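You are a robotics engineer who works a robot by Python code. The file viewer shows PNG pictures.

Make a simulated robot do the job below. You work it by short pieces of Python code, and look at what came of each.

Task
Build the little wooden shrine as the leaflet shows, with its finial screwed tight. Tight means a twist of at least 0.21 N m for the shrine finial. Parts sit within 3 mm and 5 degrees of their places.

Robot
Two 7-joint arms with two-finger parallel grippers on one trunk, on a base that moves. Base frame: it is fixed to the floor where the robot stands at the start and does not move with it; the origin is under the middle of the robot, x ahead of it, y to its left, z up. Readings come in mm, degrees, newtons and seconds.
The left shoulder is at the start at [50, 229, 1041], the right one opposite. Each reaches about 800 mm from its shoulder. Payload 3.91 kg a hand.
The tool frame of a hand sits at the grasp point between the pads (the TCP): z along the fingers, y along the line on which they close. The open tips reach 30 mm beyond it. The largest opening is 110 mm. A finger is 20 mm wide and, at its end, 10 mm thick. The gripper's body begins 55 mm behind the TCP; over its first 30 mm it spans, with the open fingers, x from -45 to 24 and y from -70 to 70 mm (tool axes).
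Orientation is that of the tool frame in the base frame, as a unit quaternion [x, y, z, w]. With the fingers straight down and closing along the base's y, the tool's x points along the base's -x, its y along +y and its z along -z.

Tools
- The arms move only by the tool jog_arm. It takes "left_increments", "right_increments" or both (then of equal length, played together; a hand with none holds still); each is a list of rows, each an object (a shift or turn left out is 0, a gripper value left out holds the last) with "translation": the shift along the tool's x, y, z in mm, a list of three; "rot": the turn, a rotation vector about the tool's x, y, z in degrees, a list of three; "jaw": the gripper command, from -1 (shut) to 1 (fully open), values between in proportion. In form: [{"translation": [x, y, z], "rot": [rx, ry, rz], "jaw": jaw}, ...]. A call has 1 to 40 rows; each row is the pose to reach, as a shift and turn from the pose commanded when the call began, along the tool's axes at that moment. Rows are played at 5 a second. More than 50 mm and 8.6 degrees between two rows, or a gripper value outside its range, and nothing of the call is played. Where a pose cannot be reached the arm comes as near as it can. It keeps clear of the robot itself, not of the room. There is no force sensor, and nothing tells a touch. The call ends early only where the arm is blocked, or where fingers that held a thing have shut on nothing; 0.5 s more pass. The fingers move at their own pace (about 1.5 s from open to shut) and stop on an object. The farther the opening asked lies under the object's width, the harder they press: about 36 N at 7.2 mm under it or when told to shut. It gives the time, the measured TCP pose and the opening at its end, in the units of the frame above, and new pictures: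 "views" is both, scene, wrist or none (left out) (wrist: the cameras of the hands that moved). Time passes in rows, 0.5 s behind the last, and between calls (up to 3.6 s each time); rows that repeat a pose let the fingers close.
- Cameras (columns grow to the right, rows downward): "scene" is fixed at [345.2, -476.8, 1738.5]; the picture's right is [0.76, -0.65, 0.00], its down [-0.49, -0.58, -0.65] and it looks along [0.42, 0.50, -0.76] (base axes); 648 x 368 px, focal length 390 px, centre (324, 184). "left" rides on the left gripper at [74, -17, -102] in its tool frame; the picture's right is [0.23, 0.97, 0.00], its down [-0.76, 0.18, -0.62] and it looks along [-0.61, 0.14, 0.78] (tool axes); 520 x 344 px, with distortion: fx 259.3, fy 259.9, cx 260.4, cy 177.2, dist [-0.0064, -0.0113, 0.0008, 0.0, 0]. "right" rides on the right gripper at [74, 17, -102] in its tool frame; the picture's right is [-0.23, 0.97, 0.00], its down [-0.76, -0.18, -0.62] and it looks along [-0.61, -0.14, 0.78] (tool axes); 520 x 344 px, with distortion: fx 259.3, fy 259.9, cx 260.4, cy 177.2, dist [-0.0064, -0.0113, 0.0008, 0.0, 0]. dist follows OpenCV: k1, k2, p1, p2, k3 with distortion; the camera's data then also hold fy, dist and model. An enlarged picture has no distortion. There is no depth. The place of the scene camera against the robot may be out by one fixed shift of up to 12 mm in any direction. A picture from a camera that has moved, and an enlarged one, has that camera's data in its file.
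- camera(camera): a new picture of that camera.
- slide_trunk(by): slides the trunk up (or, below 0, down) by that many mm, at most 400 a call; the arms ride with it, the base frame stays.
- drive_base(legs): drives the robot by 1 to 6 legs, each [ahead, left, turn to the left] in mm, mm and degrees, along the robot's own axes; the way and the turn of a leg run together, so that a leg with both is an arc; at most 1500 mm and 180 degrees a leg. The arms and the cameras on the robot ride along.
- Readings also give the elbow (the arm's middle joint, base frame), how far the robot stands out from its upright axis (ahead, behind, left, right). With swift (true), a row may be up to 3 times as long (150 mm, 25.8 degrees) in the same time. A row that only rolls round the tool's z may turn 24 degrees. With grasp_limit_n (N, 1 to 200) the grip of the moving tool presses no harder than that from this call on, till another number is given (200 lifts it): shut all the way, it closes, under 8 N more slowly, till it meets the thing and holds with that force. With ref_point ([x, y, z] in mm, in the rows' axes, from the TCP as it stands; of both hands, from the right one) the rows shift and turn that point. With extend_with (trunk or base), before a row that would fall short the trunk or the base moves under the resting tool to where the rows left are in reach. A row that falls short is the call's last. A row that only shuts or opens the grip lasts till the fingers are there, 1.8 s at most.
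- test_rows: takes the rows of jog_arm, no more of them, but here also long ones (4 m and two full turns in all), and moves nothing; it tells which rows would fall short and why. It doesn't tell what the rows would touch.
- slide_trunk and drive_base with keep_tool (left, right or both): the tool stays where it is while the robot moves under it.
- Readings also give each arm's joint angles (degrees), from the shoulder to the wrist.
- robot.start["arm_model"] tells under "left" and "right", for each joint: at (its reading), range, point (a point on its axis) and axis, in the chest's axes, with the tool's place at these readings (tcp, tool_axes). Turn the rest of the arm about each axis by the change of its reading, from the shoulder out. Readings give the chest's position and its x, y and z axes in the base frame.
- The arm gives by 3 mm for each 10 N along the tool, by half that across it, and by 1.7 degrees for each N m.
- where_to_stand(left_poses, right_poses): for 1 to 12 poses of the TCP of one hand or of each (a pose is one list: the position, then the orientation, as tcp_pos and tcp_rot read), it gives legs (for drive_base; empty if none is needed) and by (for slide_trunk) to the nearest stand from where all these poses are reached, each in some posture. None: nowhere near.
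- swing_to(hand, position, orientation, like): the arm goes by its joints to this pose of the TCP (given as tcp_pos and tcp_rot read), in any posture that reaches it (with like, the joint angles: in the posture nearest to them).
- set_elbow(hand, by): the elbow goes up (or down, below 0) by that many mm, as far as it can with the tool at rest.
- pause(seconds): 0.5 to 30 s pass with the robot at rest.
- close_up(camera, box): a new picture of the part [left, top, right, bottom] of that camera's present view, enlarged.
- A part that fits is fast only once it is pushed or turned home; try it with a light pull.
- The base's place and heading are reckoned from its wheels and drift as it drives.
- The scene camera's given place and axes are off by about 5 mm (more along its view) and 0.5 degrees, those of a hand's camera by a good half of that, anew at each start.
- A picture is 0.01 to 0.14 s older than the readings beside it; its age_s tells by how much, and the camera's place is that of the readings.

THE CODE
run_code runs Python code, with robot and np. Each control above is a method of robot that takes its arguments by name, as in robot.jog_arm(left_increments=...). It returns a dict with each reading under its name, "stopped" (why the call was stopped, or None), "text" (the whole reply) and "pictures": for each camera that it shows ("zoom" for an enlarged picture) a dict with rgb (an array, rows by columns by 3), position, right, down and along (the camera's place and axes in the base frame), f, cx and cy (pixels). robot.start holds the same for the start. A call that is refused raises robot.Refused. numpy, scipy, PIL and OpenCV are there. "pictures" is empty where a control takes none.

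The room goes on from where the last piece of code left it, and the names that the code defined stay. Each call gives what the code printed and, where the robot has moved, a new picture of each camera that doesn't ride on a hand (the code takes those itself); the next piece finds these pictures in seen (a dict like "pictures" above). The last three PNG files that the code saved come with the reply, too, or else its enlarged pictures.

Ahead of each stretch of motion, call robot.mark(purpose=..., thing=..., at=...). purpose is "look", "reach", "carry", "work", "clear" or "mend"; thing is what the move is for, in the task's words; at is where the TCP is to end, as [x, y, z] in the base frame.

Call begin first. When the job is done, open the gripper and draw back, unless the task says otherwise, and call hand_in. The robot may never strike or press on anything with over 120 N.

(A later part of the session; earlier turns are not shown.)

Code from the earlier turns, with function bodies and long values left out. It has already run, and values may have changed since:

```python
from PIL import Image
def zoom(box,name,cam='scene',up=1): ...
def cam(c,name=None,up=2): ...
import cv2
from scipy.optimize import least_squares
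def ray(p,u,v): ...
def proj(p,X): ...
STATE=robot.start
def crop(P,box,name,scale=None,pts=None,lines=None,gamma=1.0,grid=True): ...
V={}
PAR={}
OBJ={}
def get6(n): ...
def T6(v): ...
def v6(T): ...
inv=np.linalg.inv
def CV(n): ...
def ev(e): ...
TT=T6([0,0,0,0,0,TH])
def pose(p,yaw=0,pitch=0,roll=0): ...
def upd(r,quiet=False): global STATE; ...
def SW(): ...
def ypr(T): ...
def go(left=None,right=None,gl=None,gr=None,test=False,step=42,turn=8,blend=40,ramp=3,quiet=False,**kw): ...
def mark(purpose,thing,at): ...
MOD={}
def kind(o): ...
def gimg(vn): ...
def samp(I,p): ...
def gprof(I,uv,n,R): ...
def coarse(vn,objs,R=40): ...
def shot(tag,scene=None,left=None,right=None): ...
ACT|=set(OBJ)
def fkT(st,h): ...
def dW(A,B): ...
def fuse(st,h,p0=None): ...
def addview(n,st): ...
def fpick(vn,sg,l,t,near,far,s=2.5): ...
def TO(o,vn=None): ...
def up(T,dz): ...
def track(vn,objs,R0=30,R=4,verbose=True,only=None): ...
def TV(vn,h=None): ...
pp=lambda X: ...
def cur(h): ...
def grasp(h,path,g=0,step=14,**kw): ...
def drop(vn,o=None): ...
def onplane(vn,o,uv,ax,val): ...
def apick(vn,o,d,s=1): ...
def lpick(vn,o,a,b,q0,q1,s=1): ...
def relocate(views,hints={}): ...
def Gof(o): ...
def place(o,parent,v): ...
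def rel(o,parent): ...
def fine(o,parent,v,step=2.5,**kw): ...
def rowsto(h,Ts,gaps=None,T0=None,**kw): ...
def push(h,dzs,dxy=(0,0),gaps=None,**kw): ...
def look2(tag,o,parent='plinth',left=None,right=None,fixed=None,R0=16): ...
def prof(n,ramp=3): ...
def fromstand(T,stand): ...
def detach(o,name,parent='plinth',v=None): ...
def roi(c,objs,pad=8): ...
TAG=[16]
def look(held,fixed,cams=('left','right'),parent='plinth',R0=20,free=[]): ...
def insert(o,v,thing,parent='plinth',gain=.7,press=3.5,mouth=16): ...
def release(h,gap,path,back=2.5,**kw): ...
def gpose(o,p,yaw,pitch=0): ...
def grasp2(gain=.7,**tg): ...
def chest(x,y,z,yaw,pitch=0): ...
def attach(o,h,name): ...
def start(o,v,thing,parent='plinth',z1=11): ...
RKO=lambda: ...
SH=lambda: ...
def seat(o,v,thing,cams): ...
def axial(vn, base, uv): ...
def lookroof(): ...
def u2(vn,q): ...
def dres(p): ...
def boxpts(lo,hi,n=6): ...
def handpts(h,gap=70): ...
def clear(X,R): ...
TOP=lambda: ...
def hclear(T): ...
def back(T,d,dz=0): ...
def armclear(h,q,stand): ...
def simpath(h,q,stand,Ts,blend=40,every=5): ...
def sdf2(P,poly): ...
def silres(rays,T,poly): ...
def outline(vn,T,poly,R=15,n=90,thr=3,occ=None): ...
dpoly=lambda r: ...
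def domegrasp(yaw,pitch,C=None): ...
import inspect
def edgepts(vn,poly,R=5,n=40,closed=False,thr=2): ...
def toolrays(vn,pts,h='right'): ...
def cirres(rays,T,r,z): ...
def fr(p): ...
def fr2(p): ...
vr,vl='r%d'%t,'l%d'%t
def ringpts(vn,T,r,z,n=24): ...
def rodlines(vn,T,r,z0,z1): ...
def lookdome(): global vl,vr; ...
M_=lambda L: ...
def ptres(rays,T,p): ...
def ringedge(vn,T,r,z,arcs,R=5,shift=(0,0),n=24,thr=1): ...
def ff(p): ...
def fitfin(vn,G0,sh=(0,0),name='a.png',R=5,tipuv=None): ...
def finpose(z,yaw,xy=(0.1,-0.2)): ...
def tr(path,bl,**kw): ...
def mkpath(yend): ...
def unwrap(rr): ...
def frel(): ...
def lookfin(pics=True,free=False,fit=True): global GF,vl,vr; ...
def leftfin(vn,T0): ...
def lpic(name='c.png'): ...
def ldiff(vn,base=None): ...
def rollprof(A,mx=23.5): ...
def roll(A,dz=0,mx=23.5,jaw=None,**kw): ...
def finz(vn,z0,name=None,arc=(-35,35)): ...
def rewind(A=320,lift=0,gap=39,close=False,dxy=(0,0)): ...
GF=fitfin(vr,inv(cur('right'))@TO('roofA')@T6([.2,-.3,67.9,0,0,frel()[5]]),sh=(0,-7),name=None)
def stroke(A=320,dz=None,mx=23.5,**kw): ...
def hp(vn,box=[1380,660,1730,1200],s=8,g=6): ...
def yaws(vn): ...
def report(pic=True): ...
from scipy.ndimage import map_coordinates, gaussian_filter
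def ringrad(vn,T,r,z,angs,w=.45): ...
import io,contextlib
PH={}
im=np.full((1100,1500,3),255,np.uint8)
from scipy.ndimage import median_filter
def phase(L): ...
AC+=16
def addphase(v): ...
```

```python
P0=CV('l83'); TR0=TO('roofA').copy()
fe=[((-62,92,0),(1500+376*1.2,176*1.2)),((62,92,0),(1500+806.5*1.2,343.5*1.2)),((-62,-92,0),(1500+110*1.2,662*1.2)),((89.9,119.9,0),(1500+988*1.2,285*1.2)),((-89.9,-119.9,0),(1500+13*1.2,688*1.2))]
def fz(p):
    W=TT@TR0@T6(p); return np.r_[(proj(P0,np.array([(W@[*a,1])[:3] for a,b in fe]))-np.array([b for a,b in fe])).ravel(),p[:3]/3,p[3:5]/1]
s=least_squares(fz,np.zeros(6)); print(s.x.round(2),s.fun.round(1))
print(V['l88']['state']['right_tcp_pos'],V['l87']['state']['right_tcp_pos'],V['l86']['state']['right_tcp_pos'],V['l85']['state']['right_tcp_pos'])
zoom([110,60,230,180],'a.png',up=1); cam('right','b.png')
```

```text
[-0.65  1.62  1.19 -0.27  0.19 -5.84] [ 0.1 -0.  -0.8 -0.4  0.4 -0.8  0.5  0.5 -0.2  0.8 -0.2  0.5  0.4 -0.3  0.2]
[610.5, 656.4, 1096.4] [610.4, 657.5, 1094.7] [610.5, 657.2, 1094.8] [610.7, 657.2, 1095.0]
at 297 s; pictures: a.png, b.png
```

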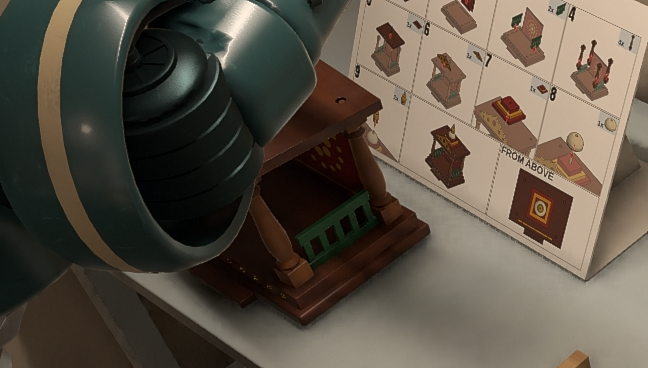

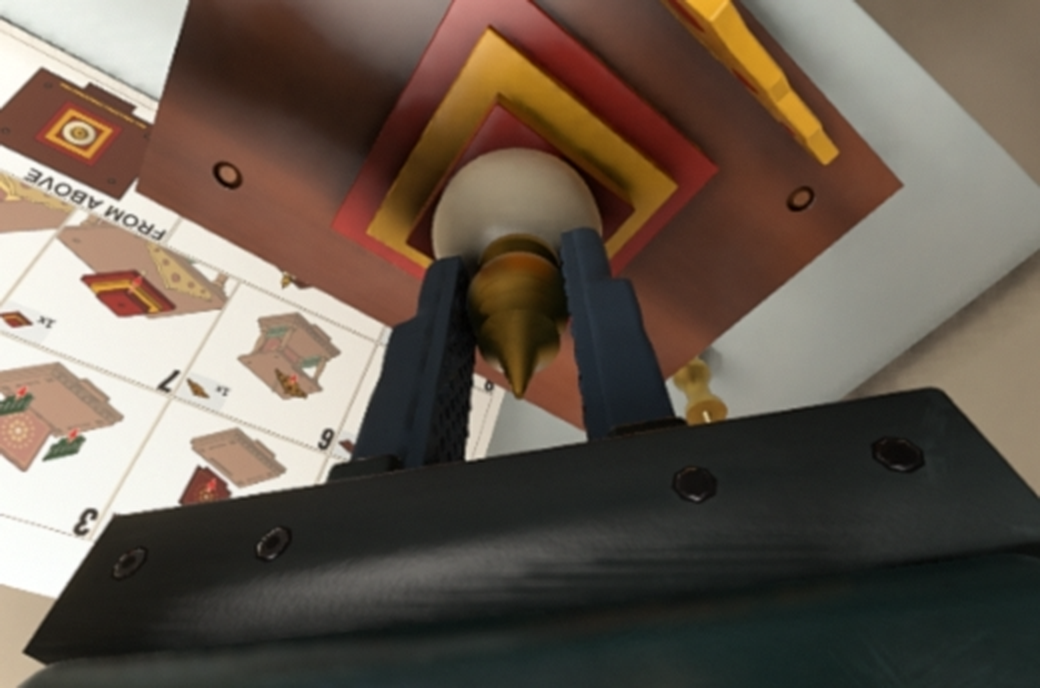

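```python
im=np.hstack([crop(V[v],[1330,660,1780,1210],None,scale=1.3,gamma=.6) for v in ('r86','r87','r88')]); Image.fromarray(im).save('a.png')
def eg(v):
    A=cv2.GaussianBlur(np.log(V[v]['rgb'][660:1210,1280:1830].astype(np.float32)+10),(0,0),1); g=np.hypot(cv2.Sobel(A,-1,1,0),cv2.Sobel(A,-1,0,1)).max(2); return np.clip(g*600,0,255).astype(np.uint8)
Image.fromarray(cv2.resize(np.dstack([eg('r87'),eg('r88'),eg('r88')]),None,fx=2,fy=2,interpolation=cv2.INTER_CUBIC)).save('b.png')
```

```text
at 297 s; pictures: a.png, b.png
```

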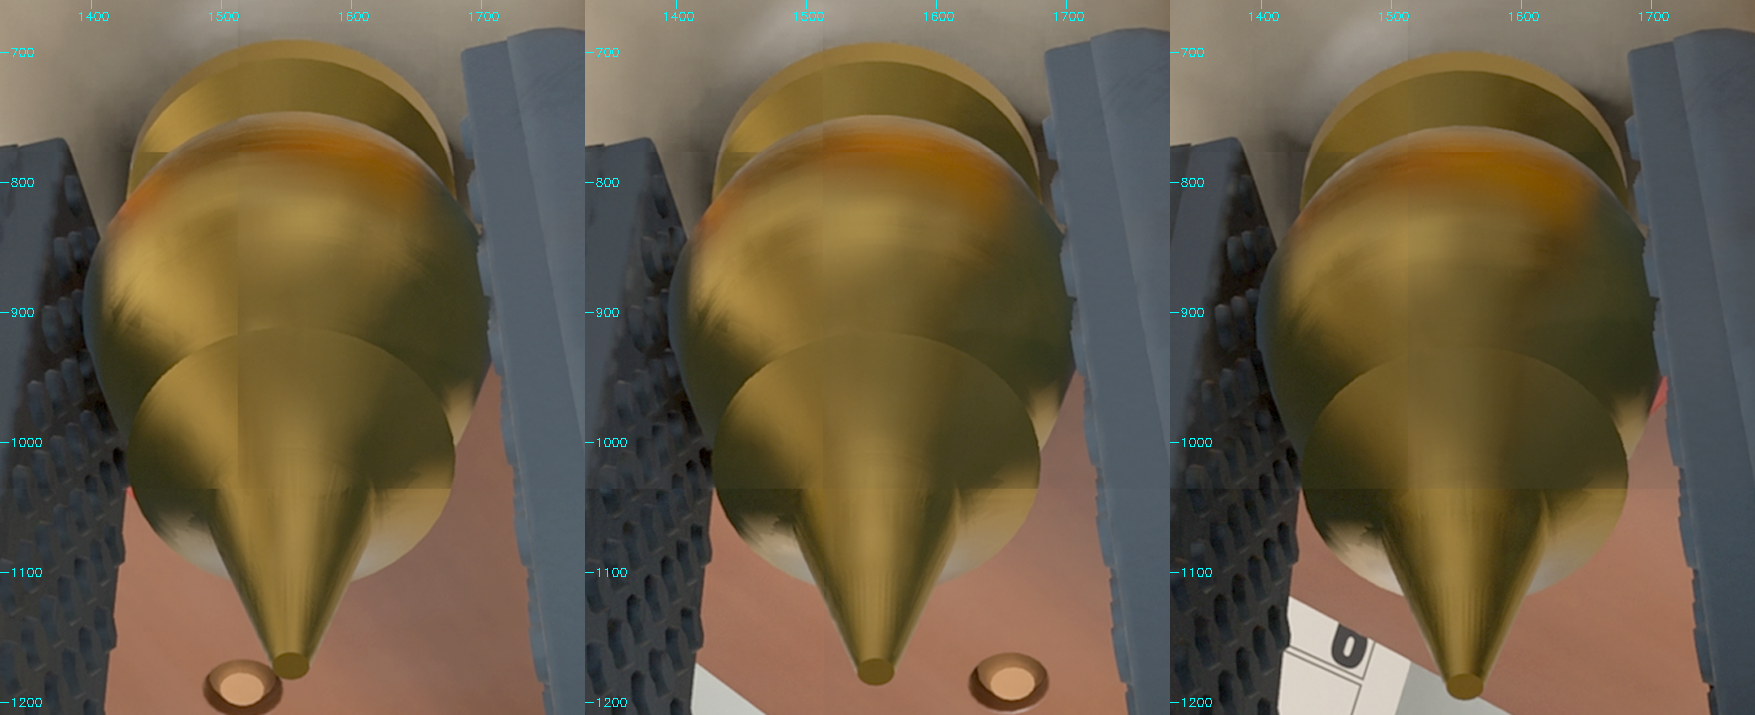

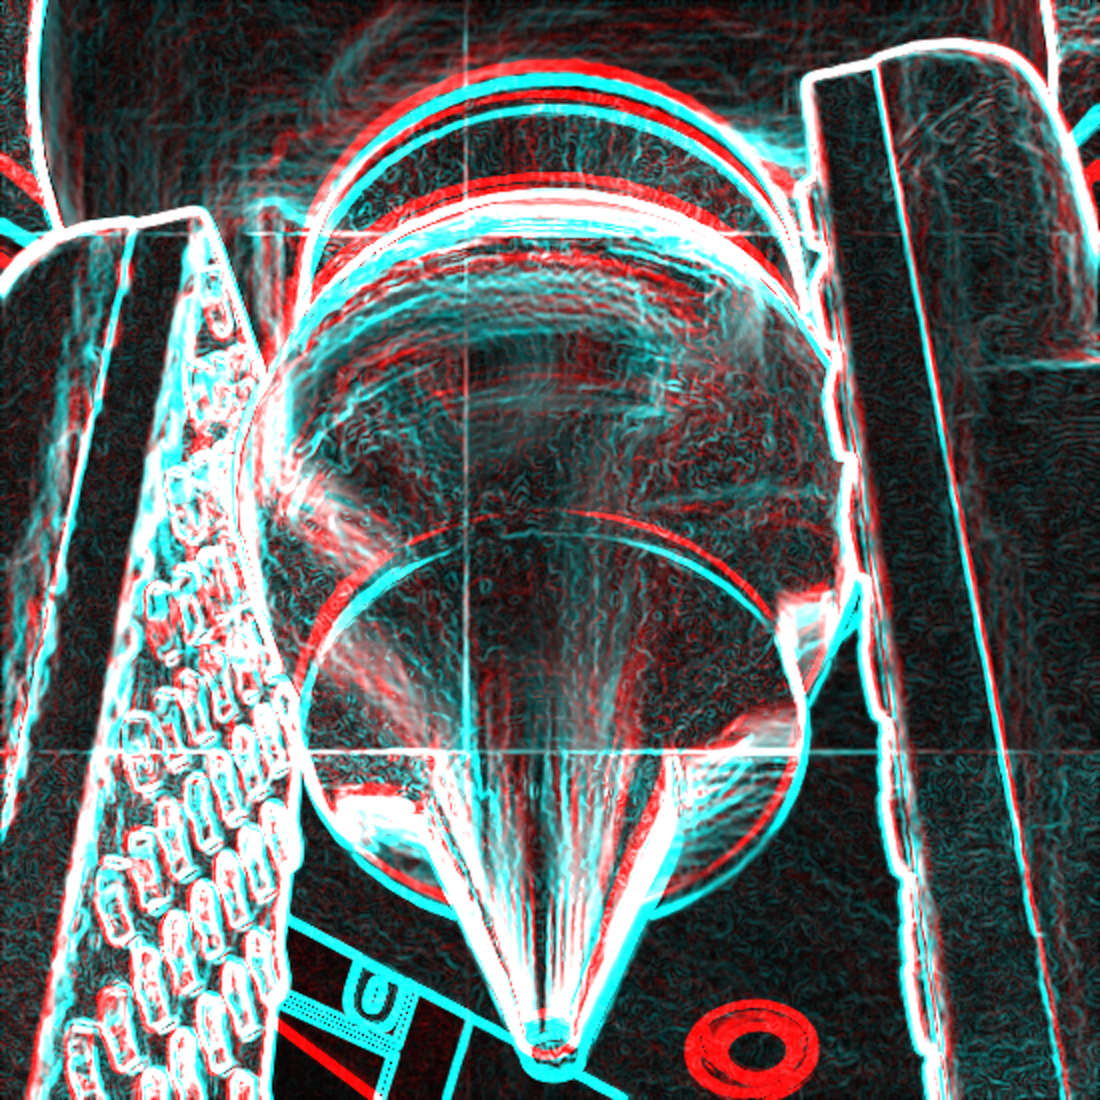

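```python
mark('mend','roof',finpose(64,50))
roll(-6.3,dz=1.0,mx=1.5); AC-=6.3
report(); addphase(vr); yaws(vr); print(STATE['right_tcp_pos'])
```

```text
stopped None q [96.8, 18.9, -97.8, 91.1, 96.3, -84.6, 56.3] gap 26.4 t 298.4
l89 mount diff [ 0.15  0.07 -0.07 -0.06  0.06 -0.05]
r89 mount diff [-0.18 -0.07  0.05  0.06  0.01  0.01]
r89 shift [-4. 12.] {'roofA': 5, 'tierA': 12}
l89 shift [10. -4.] {'roofA': 9, 'tierA': 11, 'crestA': 29, 'plinth': 2}
fin fit [ 0.2   0.06 -0.02 -0.01  0.39] rms 1.02 [17, 10, 42, 11] base in tool [-0.25 -0.52 31.38] axis [-0.82  0.6 ]
finial rel roof [ 0.14 -1.07 64.03 -0.71  0.88 49.06]
{'roofFL': (6.4, -5.1, 0.89), 'roofBL': (3.1, -1.0, 0.87), 'roofFR': (-2.1, -3.7, 0.94), 'tierFL': (4.2, -4.6, 1.0), 'tierBL': (2.1, -0.3, 0.98), 'plinth': (0.2, 0.3, 0.99), 'leaflet': (0.7, -1.1, 1.0), 'leaf2': (0.7, -0.8, 0.99)}
AC 214.7 lag -0.25 roof turn -0.26
r89 in hand 6.74 mag 0.1 gap 26.4 [ 0.32 -0.78 31.04]
r89 vision 49.36 quat 61.34 fk 61.32 J7 56.3
[610.9, 655.3, 1094.8]
at 298 s; pictures: scene, c.png
```

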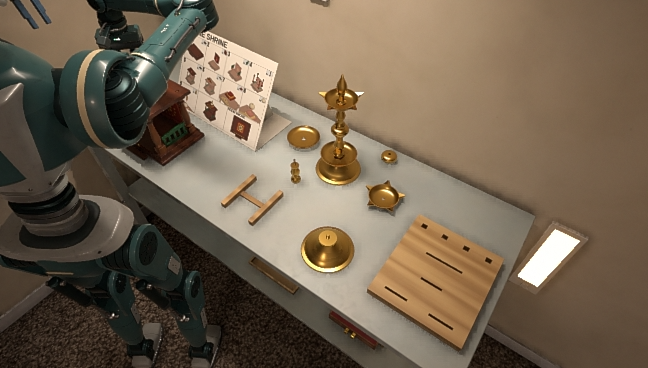

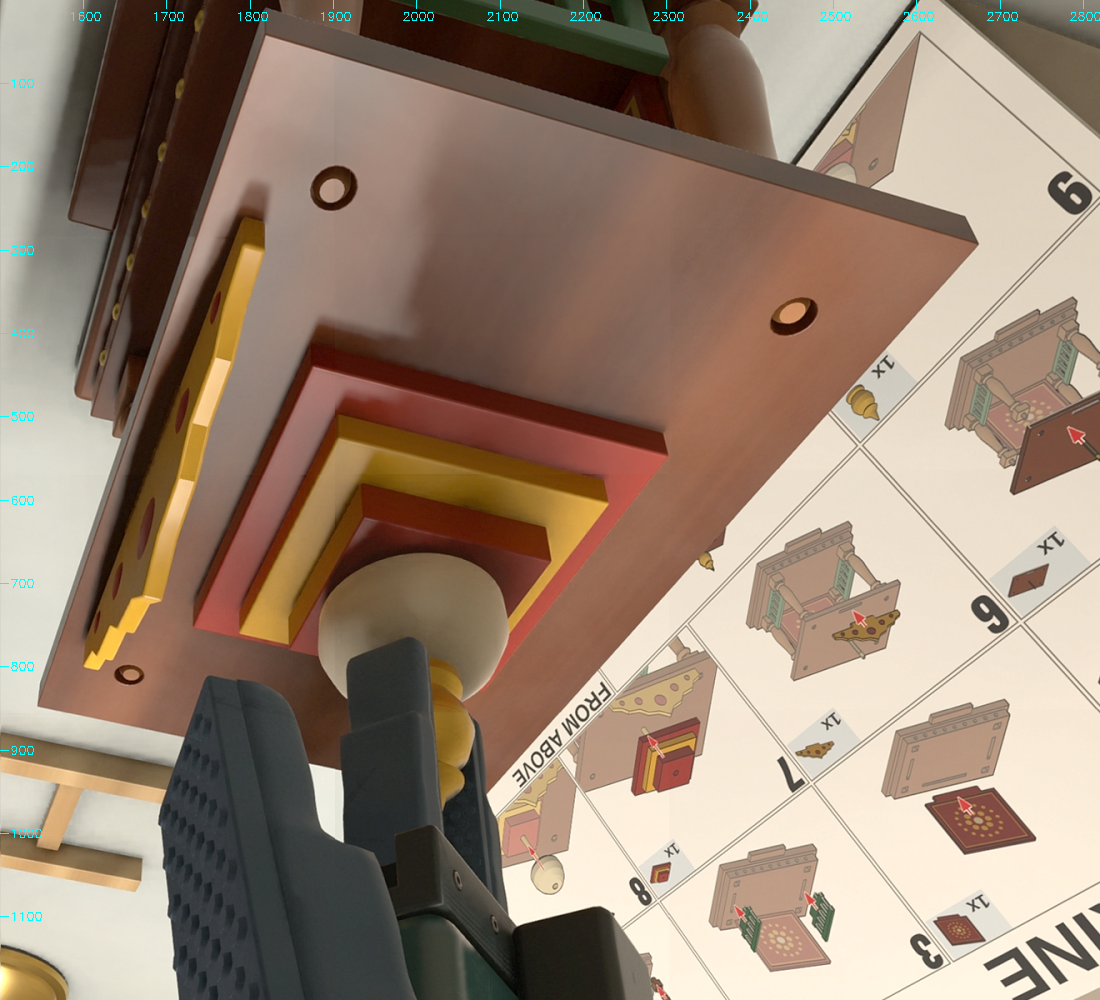

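```python
ks=[k for k in PAR if k.startswith('o_roofA.')]; print(ks,get6('o_roofA'),OBJ['tierA'],OBJ['roofA'])
R6=get6('o_roofA').copy()
def setroof(d):
    for k,v in zip(ks,R6+np.array(d)): PAR[k]=float(v)
# tier+roof edges in roof frame
TI=inv(TO('roofA'))@TO('tierA')
def sq(T,hx,hy,z): 
    P=[(T@[a*hx,b*hy,z,1])[:3] for a,b in((1,1),(1,-1),(-1,-1),(-1,1))]; return [(P[i],P[(i+1)%4]) for i in range(4)]
ED=sq(TI,PAR['t1x'],PAR['t1y'],PAR['t1h'])+sq(TI,PAR['t2x'],PAR['t2y'],PAR['t2h'])+sq(np.eye(4),PAR['rx'],PAR['ry'],0)
def fitroof(vn,W0,Rs=(25,10,5,4),name=None,P=None):
    P=CV(vn) if P is None else P; p=np.zeros(6); u=np.linspace(.04,.96,40)[:,None]
    X=np.vstack([a+(b-a)*u for a,b in ED]); D=np.vstack([np.repeat([(b-a)/np.linalg.norm(b-a)],40,0) for a,b in ED])
    pr=lambda p,X:proj(P,X@(W0@T6(p))[:3,:3].T+(W0@T6(p))[:3,3]); rg=np.array(V[vn]['region'])*6
    for R in Rs:
        c=pr(p,X); d=pr(p,X+D*.1)-c; nn=np.c_[-d[:,1],d[:,0]]; nn/=np.linalg.norm(nn,axis=1)[:,None]
        ok=(c[:,0]>rg[0]+30)&(c[:,0]<rg[2]-30)&(c[:,1]>rg[1]+30)&(c[:,1]<min(rg[3],1150)-30)
        if vn[0]=='r': ok&=~((np.abs(c[:,0]-1560)<330+np.maximum(c[:,1]-700,0)*.35)&(c[:,1]>660))&(np.hypot(c[:,0]-1550,c[:,1]-700)>275)
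        else: ok&=~((c[:,0]>1690)&(c[:,0]<2200)&(c[:,1]>760))&(np.hypot(c[:,0]-1995,c[:,1]-760)>125)
        I=np.where(ok)[0]; ds,G=gprof(gimg(vn),c[I],nn[I],R); g=np.linalg.norm(G,axis=-1); j=g.argmax(1); k=(g.max(1)>2)&(j>0)&(j<len(ds)-1); I=I[k]; m_=c[I]+ds[j][k][:,None]*nn[I]
        s=least_squares(lambda p:np.r_[((pr(p,X[I])-m_)*nn[I]).sum(1),p/[3,3,3,1,1,3]],p,loss='cauchy',f_scale=max(1,R/5)); p=s.x
    if name: crop(V[vn],rg,name,pts=m_)
    return W0@T6(p),np.median(np.abs(s.fun)),len(I)
for n,rack in ((83,0),(84,0),(85,0),(86,-.2),(87,-1),(88,-5.8),(89,-.5)):
    v='r%d'%n; W0=TT@TR0@T6([0,0,0,0,0,rack]); W,e,k=fitroof(v,W0); Wl,el,kl=fitroof('l%d'%n,W0,P=P0)
    hr=inv(W)@TT@TV(v)
    G0=np.diag([-1.,1,-1,1]); G0[:3,3]={83:[.1,0,32.5],84:[0,-.1,32.2],85:[-.1,-.1,31.7],86:[.1,-.1,31.5],87:[0,0,31.2]}.get(n,[-.6,0,31.2])
    with contextlib.redirect_stdout(io.StringIO()):
        G=fitfin(v,G0,name=None,R=6); G=fitfin(v,G,name=None)
    a0=np.arange(110,226,.5); p,m_=phase([(a0,ringrad(v,TV(v)@G,12,0,a0)),(a0,ringrad(v,TV(v)@G,12,3,a0,.3))])
    y=ypr(hr)[0]; rl=v6(inv(TT@TR0)@Wl)
    print(n,'hand/roof %.2f'%y,'e %.2f %d'%(e,k),'roof',rl.round(2),'hand abs %.2f'%(y+rl[5]),'phase %.2f (%.1f) fin/roof %.2f'%(p,m_,(p+y)%9),G[:3,3].round(2))
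```

```text
['o_roofA.x', 'o_roofA.y', 'o_roofA.z', 'o_roofA.rx', 'o_roofA.ry', 'o_roofA.rz'] [ -0.1    0.04 161.92  -0.09   0.02   0.08] roofA plinth
83 hand/roof -56.14 e 0.41 225 roof [-0.48  0.24  1.28 -0.31  0.54 -0.24] hand abs -56.39 phase 4.64 (2.9) fin/roof 2.50 [ 0.09  0.02 32.6 ]
84 hand/roof 123.91 e 0.39 219 roof [-0.61  0.24  1.04 -0.25  0.51 -0.23] hand abs 123.68 phase 8.87 (2.8) fin/roof 6.78 [-0.02 -0.11 32.23]
85 hand/roof 88.52 e 0.45 219 roof [-0.7   0.13  0.79 -0.28  0.49 -0.26] hand abs 88.26 phase 4.07 (3.2) fin/roof 2.59 [-0.09 -0.08 31.76]
86 hand/roof 72.69 e 0.50 231 roof [-0.83  0.21  0.89 -0.15  0.44 -0.47] hand abs 72.21 phase 8.81 (2.8) fin/roof 0.50 [ 0.09 -0.08 31.5 ]
87 hand/roof 60.46 e 0.94 236 roof [-1.03  0.69  0.76 -0.11  0.53 -1.28] hand abs 59.18 phase 8.42 (2.9) fin/roof 5.88 [ 0.   -0.06 31.24]
88 hand/roof 49.67 e 0.45 259 roof [-0.97  1.89  2.31  0.15  0.57 -5.8 ] hand abs 43.87 phase 7.66 (3.3) fin/roof 3.33 [-0.64 -0.01 31.23]
89 hand/roof 49.42 e 0.43 257 roof [-0.4   1.    0.99 -0.15  0.48 -0.81] hand abs 48.61 phase 7.84 (3.0) fin/roof 3.26 [-0.74 -0.01 31.17]
at 298 s; pictures: none, as the robot has not moved
```

```python
c=inv(TT)@SW()@fuse(STATE,'right')
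path=[up(cur('right'),85),pose([780,310,1175],80,10)]
q=simpath('right',STATE['right_joint angles'],(320,282,33.9,1277),[c]+path,[30],8)
go(right=path,blend=[30],test=True)
```

```text
[ 724.  512. 1095.] e0.0 [ 97.  19. -98.  90.  97. -85.  56.] hand [500. 367. 222. 467. 488.   0.] arm [291. 279. 168.] el [ 782.  219. 1311.]
[ 724.  512. 1138.] e0.0 [101.  19. -95.  90. 100. -89.  55.] hand [507. 367. 245. 491. 505.  35.] arm [305. 296. 211.] el [ 779.  217. 1331.]
[ 726.  502. 1174.] e0.0 [104.  21. -93.  91. 103. -92.  53.] hand [505. 364. 260. 506. 511.  71.] arm [308. 309. 243.] el [ 779.  206. 1348.]
[ 751.  414. 1177.] e0.0 [104.  40. -91. 108. 101. -90.  39.] hand [421. 337. 237. 448. 441.  74.] arm [234. 305. 251.] el [ 793.  103. 1339.]
[ 780.  310. 1175.] e0.0 [103.  64. -89. 121. 100. -89.  12.] hand [315. 309. 211. 390. 365. 125.] arm [185. 336. 285.] el [ 765.  -19. 1314.]
11 rows: every row is in reach
at 298 s; pictures: scene
```

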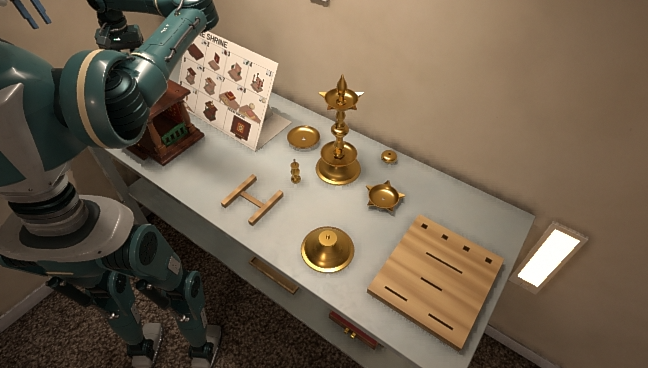

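```python
mark('clear','finial',path[-1])
upd(robot.jog_arm(right_increments=[{'jaw':50/55-1}]),True)
lookfin(pics=False,fit=False); ldiff(vl); yaws(vr)
W0=TT@TR0@T6([0,0,0,0,0,-.5]); W,e,k=fitroof(vr,W0); Wl,el,kl=fitroof(vl,W0,P=P0); y=ypr(inv(W)@TT@TV(vr))[0]; rl=v6(inv(TT@TR0)@Wl); print(y,rl,y+rl[5])
G0=inv(TT@TV(vr))@W@T6([0,0,64,0,0,y]); G=fitfin(vr,G0,name=None,R=9); G=fitfin(vr,G,name='a.png')
a0=np.arange(110,226,.5); p,m_=phase([(a0,ringrad(vr,TV(vr)@G,12,0,a0)),(a0,ringrad(vr,TV(vr)@G,12,3,a0,.3))]); print(p,m_,(p+y)%9)
crop(V[vl],[1500,0,2820,1200],'c.png',gamma=.7);
```

```text
l90 mount diff [ 0.14  0.08 -0.07 -0.06  0.05 -0.05]
r90 mount diff [ 0.02 -0.26 -0.41 -0.07  0.12 -0.03]
r90 shift [2. 6.] {'roofA': 7, 'tierA': 11}
l90 shift [ 8. -2.] {'roofA': 9, 'tierA': 11, 'crestA': 29, 'plinth': 2}
finial rel roof [ 0.93 -0.21 61.62 -0.84  0.83 49.4 ]
{'roofFL': (6.2, -3.8, 0.9), 'roofBL': (2.3, 1.3, 0.93), 'roofFR': (-2.0, -3.0, 0.93), 'tierFL': (4.1, -3.5, 1.0), 'tierBL': (1.9, 0.6, 0.98), 'plinth': (0.1, 0.8, 0.99), 'leaflet': (0.0, -0.4, 1.0), 'leaf2': (0.0, -0.3, 0.99)}
r90 vision 49.71 quat 61.85 fk 61.93 J7 55.8
49.88290329556549 [-0.36  0.8   1.11 -0.17  0.51 -0.8 ] 49.081840640919296
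fin fit [0.24 0.13 0.04 0.01 0.05] rms 0.2 [24, 24, 46, 12] base in tool [-0.74 -0.21 30.09] axis [ 0.12 -0.15]
fin fit [-0.   -0.01 -0.01 -0.01  0.02] rms 0.2 [24, 24, 46, 12] base in tool [-0.74 -0.22 30.1 ] axis [ 0.1  -0.15]
7.299406238691333 3.0080922167638295 3.1823095342568237
at 299 s; pictures: scene, a.png, c.png
```

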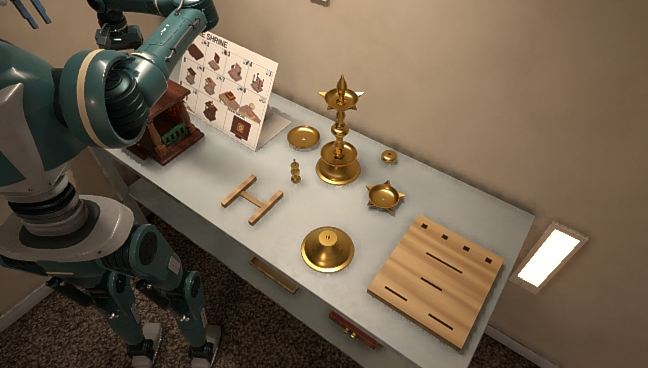

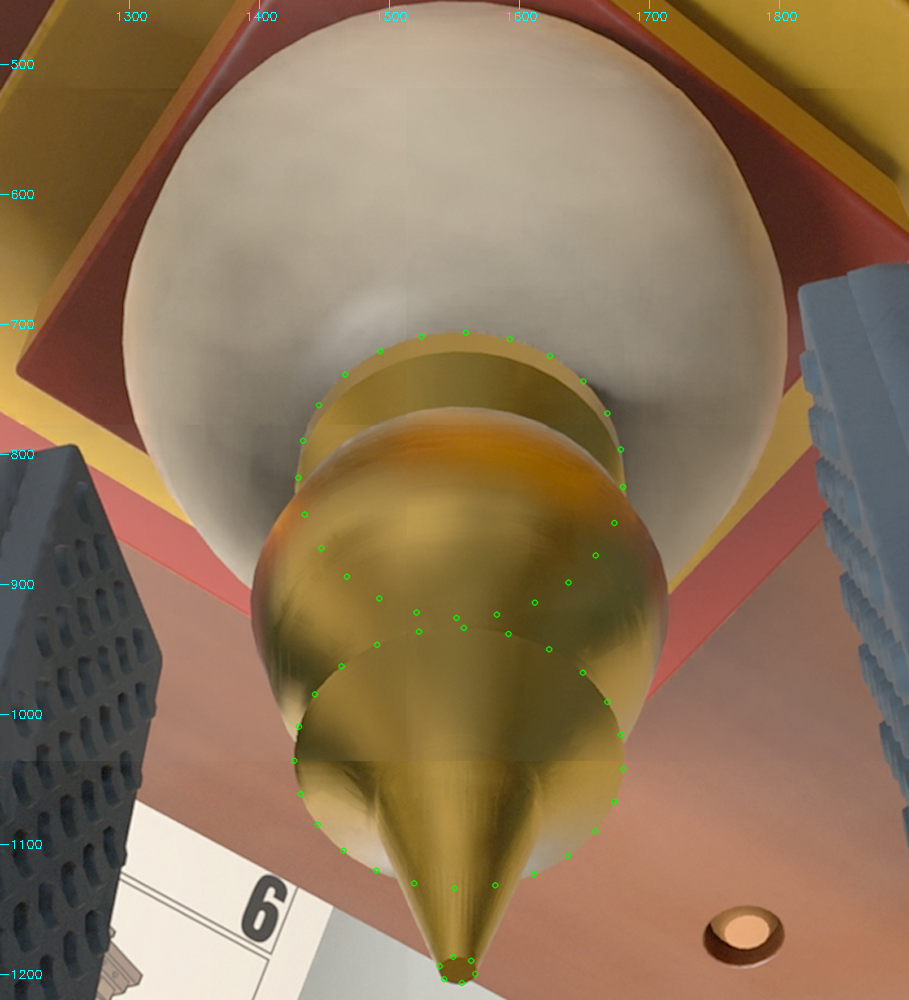

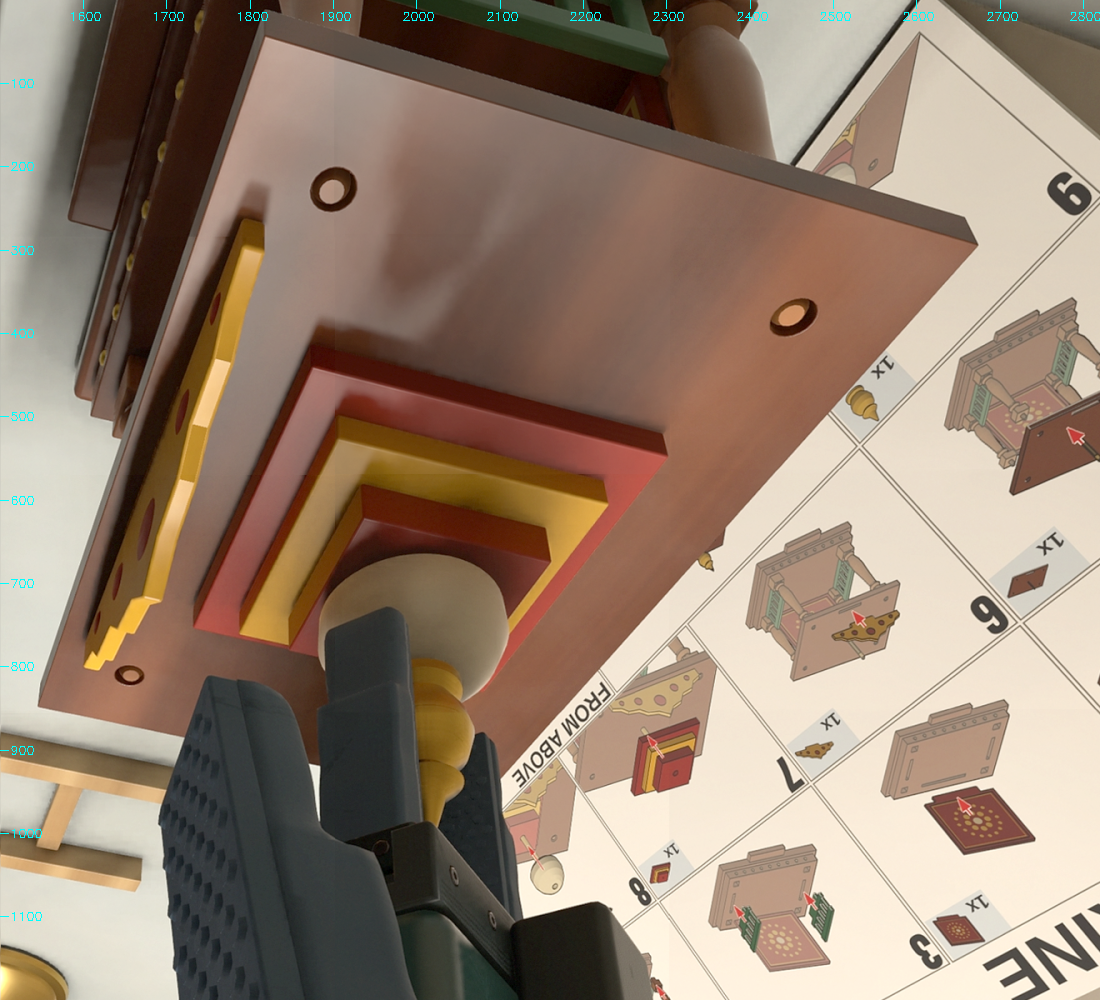

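```python
ACT.discard('finh')
path=[up(cur('right'),85),pose([780,310,1175],80,10)]
mark('clear','finial',path[-1])
go(right=path,blend=[30],gr=80)
cam('right','a.png'); cam('left','b.png'); zoom([90,50,230,180],'c.png',up=2)
```

```text
left [ 605.16  664.6  1242.  ] ypr [-89.96  20.33  -0.23] gap 24.1 q [94.5, 40.5, -70.3, 90.5, 114.1, -105.4, -65.7]
right [ 779.36  310.73 1177.41] ypr [79.71  9.96  0.09] gap 80.4 q [103.3, 64.0, -88.1, 121.1, 100.3, -89.0, 12.2]
t 301.7 base [320.1  281.73  33.88] chest z 1277.5 out [538.0, 295.0, 487.0, 561.0]
 miss right [-0.64  0.73  2.41] [-0.02  0.1  -0.29]
at 302 s; pictures: scene, a.png, b.png, c.png
```

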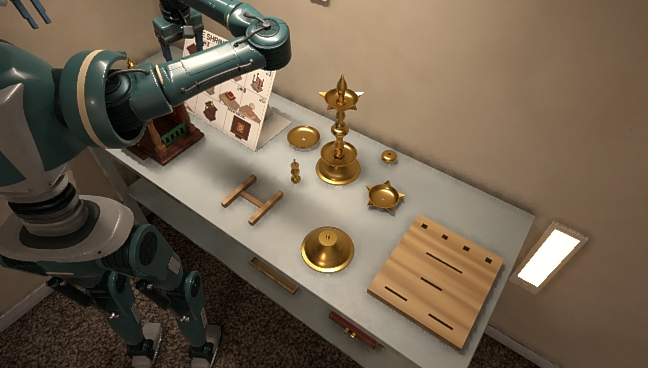

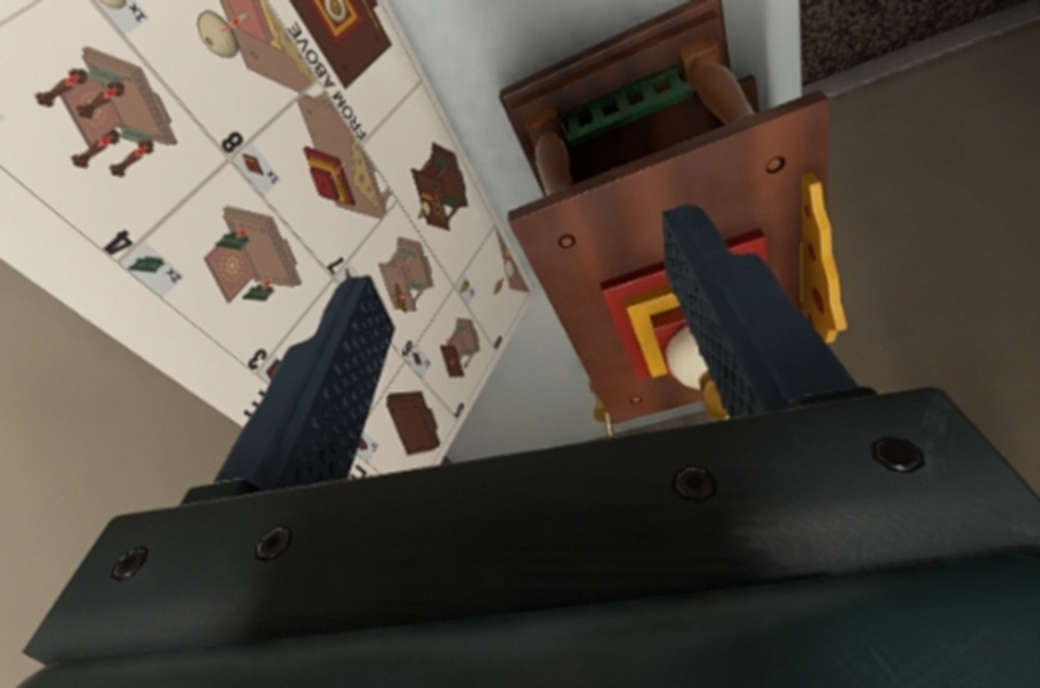

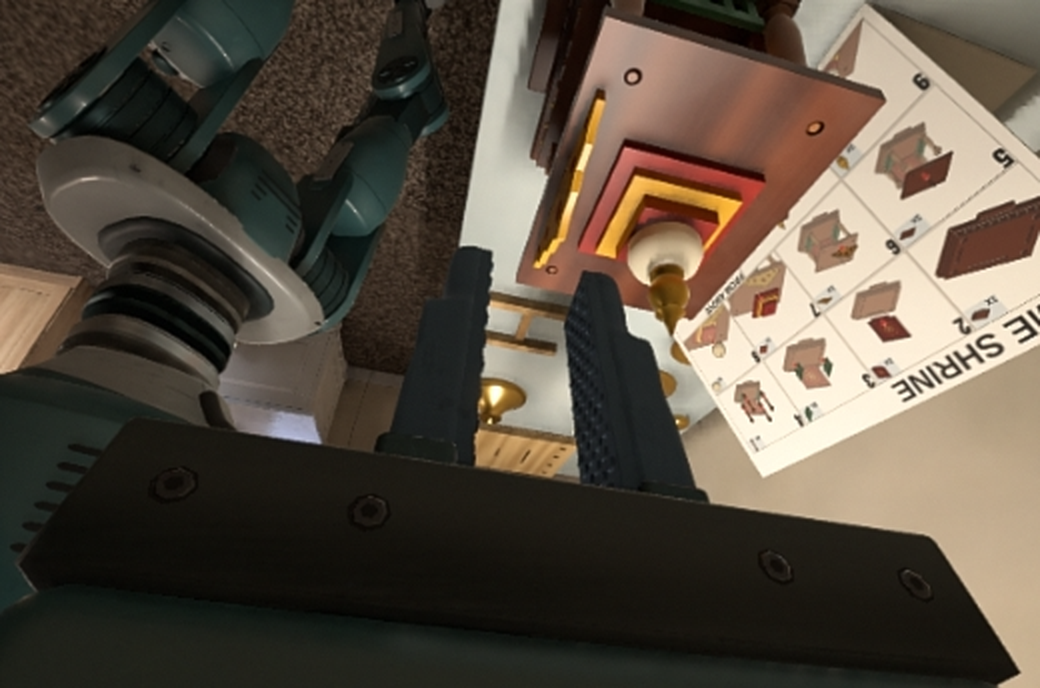

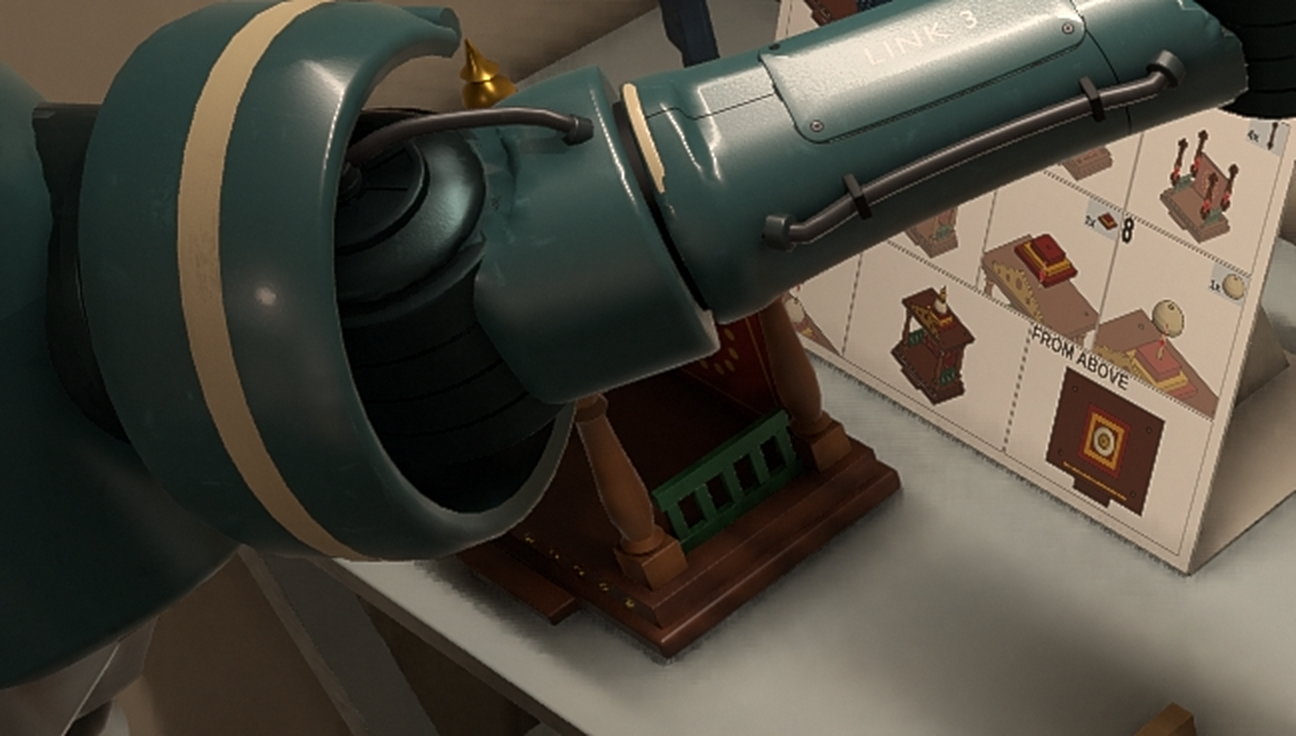

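```python
TAG[0]+=1; t=TAG[0]; shot(t,right=[235,0,435,220],left=[250,0,470,200],scene=[125,95,210,170]); vr,vl,vs_='r%d'%t,'l%d'%t,'s%d'%t
track(vr,['plinth','railB'],20)
for o in ('pFR','pBR','pFL','pBL','railA','railB','panelA','roofA','crestA','tierA','domeA'): print(o,get6('o_'+o))
def modlines(vn,objs):
    L=[]
    for o in objs:
        W=TT@TO(o)
        for a,b in MOD[kind(o)]['e']:
            L.append(tuple(proj(CV(vn),np.array([(W@[*ev(x),1])[:3] for x in (a,b)]))))
    return L
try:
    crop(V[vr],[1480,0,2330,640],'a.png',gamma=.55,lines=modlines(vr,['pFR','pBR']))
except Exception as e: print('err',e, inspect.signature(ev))
crop(V[vr],[1480,0,2330,640],'b.png',gamma=.55)
crop(V[vl],[1750,0,2600,450],'c.png',gamma=.55);
```

```text
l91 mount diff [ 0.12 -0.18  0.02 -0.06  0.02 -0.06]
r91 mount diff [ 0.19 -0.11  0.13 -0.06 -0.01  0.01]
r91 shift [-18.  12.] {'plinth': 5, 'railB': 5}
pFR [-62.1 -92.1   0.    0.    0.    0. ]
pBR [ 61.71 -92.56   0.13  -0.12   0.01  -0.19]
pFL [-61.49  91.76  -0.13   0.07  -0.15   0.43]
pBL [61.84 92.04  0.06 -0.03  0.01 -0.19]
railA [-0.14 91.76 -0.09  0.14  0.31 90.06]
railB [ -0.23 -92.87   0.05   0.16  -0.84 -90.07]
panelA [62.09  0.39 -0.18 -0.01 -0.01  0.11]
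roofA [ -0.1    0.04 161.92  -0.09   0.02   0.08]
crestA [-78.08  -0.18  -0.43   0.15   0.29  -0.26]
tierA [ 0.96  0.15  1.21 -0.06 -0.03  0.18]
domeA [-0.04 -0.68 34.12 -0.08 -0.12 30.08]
at 302 s; pictures: a.png, b.png, c.png
```

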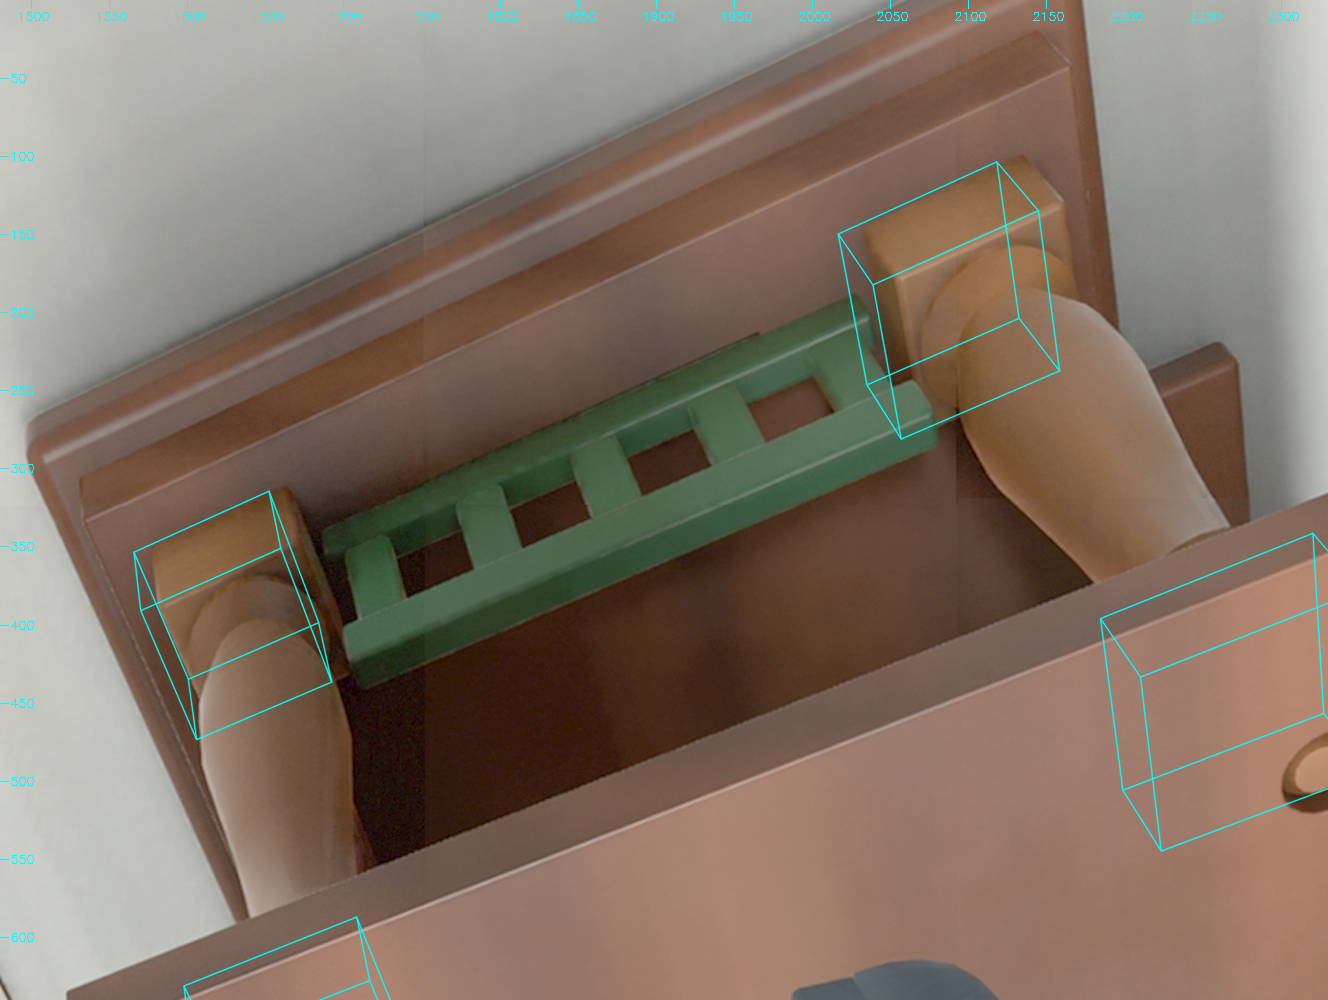

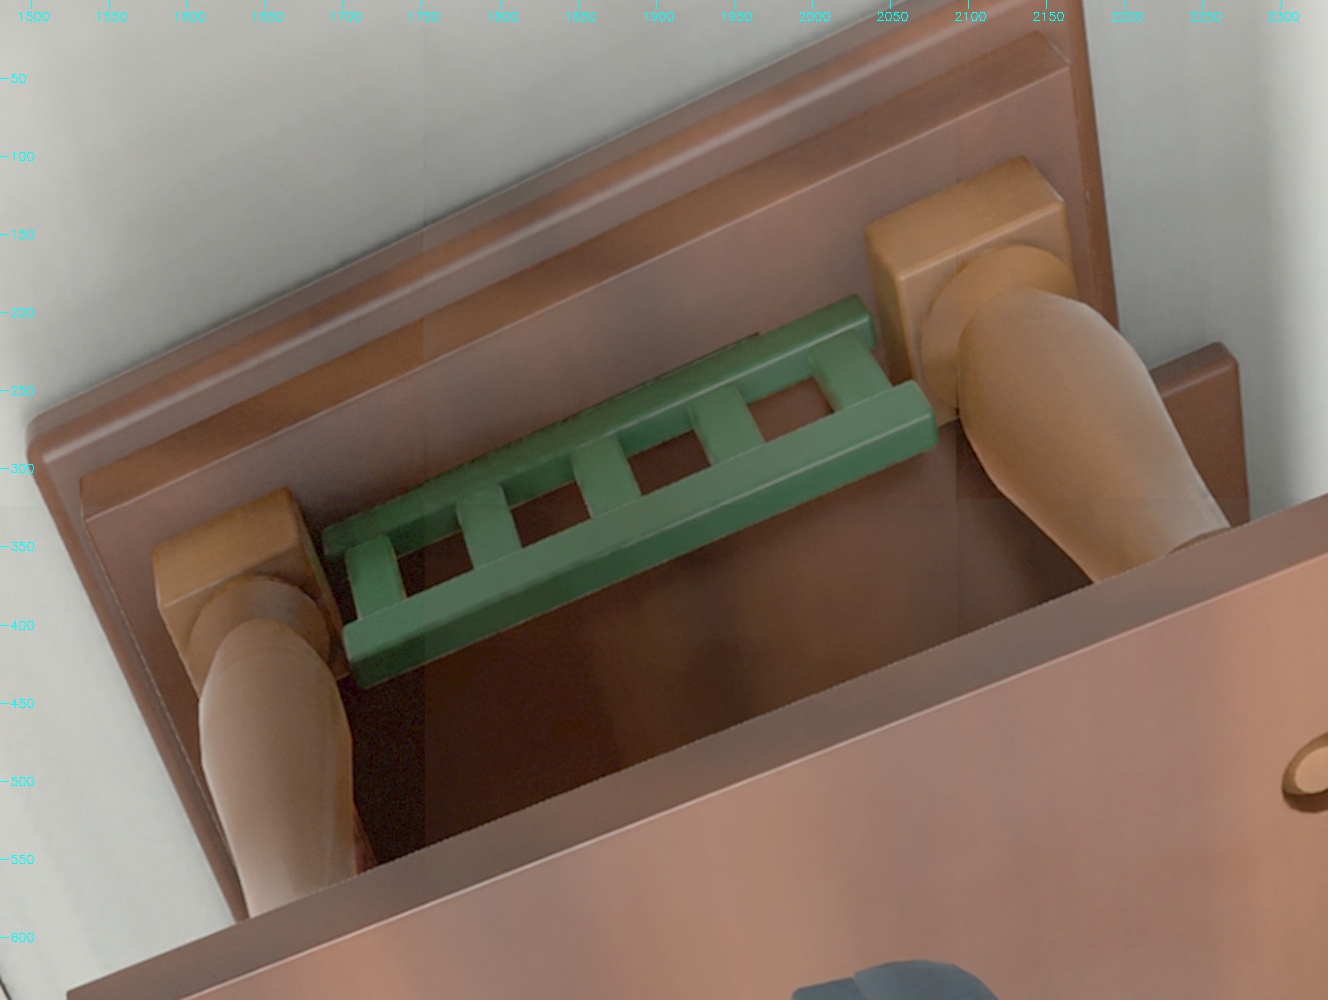

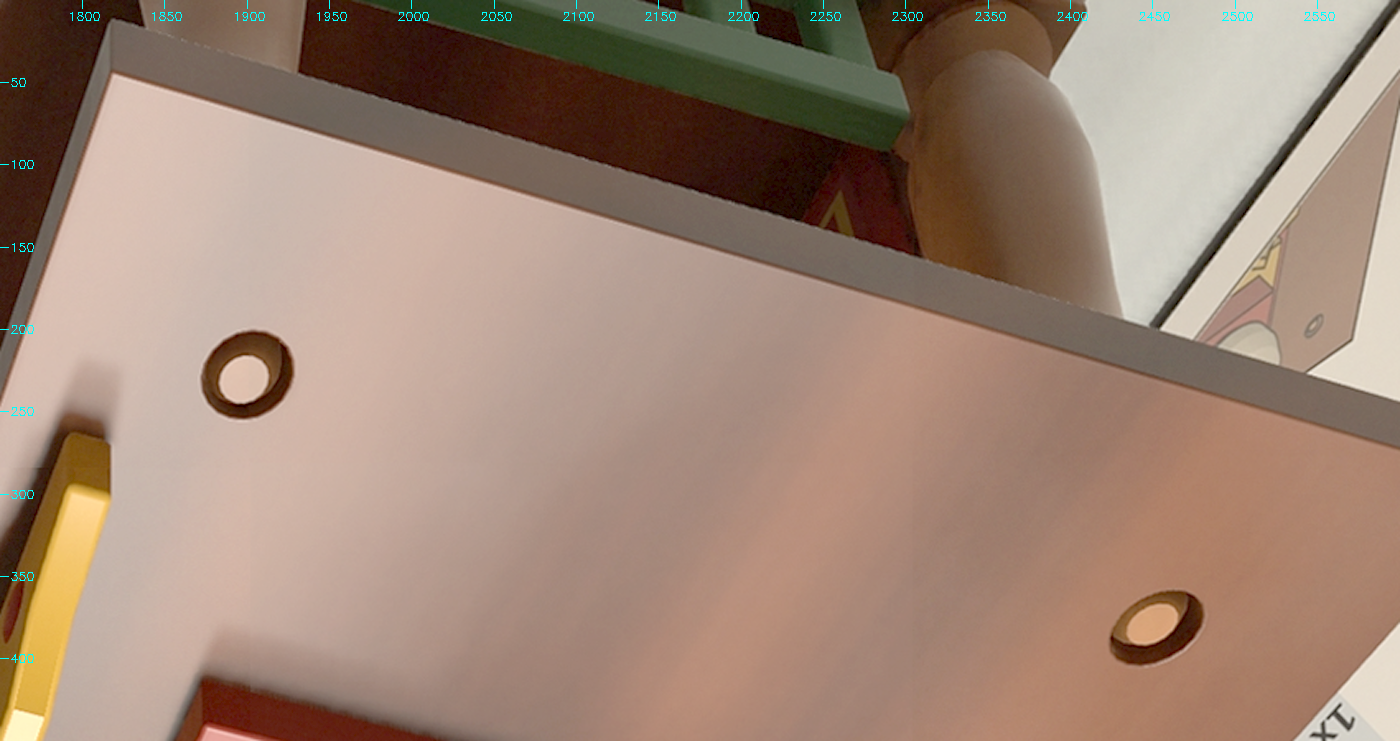

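```python
TAG[0]+=1; t=TAG[0]; shot(t,right=[235,0,435,220]); vr='r%d'%t
sc=1000/640; Wp=inv(TT@TO('plinth'))
def onp(u,z=0):
    o,d=ray(CV(vr),1480+u[0]/sc,u[1]/sc); o=(Wp@[*o,1])[:3]; d=Wp[:3,:3]@d; return (o+d*(z-o[2])/d[2])[:2]
for n,a,b,z in (('plinth',(88,520),(1068,66),0),('BR foot',(152,546),(288,485),0),('FR foot',(867,228),(1024,156),0),('BR top',(162,606),(297,544),22.2),('FR top',(900,278),(1063,205),22.2),('rail',(322,528),(858,293),0)):
    A,B=onp(a,z),onp(b,z); print(n,A.round(1),B.round(1),'mid',((A+B)/2).round(1),'yaw',np.degrees(np.arctan2(*(A-B)[::-1])).round(1))
W,e,k=fitroof(vr,TT@TR0@T6([0,0,0,0,0,-.5]),Rs=(8,5,4)); print('roof rel plinth',v6(Wp@W).round(2),e,k)
ldiff(vl)
A=robot.start['pictures']['scene']['rgb']; B=robot.camera(camera='scene')['pictures']['scene']['rgb']; Image.fromarray(cv2.resize(np.vstack([A,B]),None,fx=1.6,fy=1.6,interpolation=cv2.INTER_CUBIC)).save('a.png')
im=crop(V[vl],[1500,0,2820,1100],None,gamma=.8,grid=False); Image.fromarray(im[::-1,::-1]).save('b.png')
```

```text
r92 mount diff [ 0.19 -0.11  0.13 -0.06 -0.01  0.01]
plinth [  84.4 -112.7] [ -82.2 -112.8] mid [   1.1 -112.8] yaw 0.0
BR foot [  76.  -103.9] [  50.6 -103.8] mid [  63.3 -103.9] yaw -0.3
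FR foot [ -49.1 -102.8] [ -74.1 -102.9] mid [ -61.6 -102.8] yaw 0.2
BR top [  75.6 -103.4] [  51.1 -103.7] mid [  63.4 -103.6] yaw 0.6
FR top [ -48.8 -103.1] [ -73.7 -103.1] mid [ -61.3 -103.1] yaw 0.0
rail [ 47.8 -94.4] [-45.9 -93.6] mid [  0.9 -94. ] yaw -0.5
roof rel plinth [  1.19   0.99 163.83   0.63  -0.49  -0.9 ] 0.20314198397976968 87
{'roofFL': (6.2, -3.5, 0.9), 'roofBL': (2.0, 1.7, 0.93), 'roofFR': (-2.2, -2.9, 0.92), 'tierFL': (3.2, -2.9, 0.95), 'tierBL': (1.8, 0.8, 0.95), 'plinth': (0.2, 1.2, 0.96), 'leaflet': (-0.1, -0.1, 1.0), 'leaf2': (-0.1, -0.1, 1.0)}
at 302 s; pictures: a.png, b.png
```

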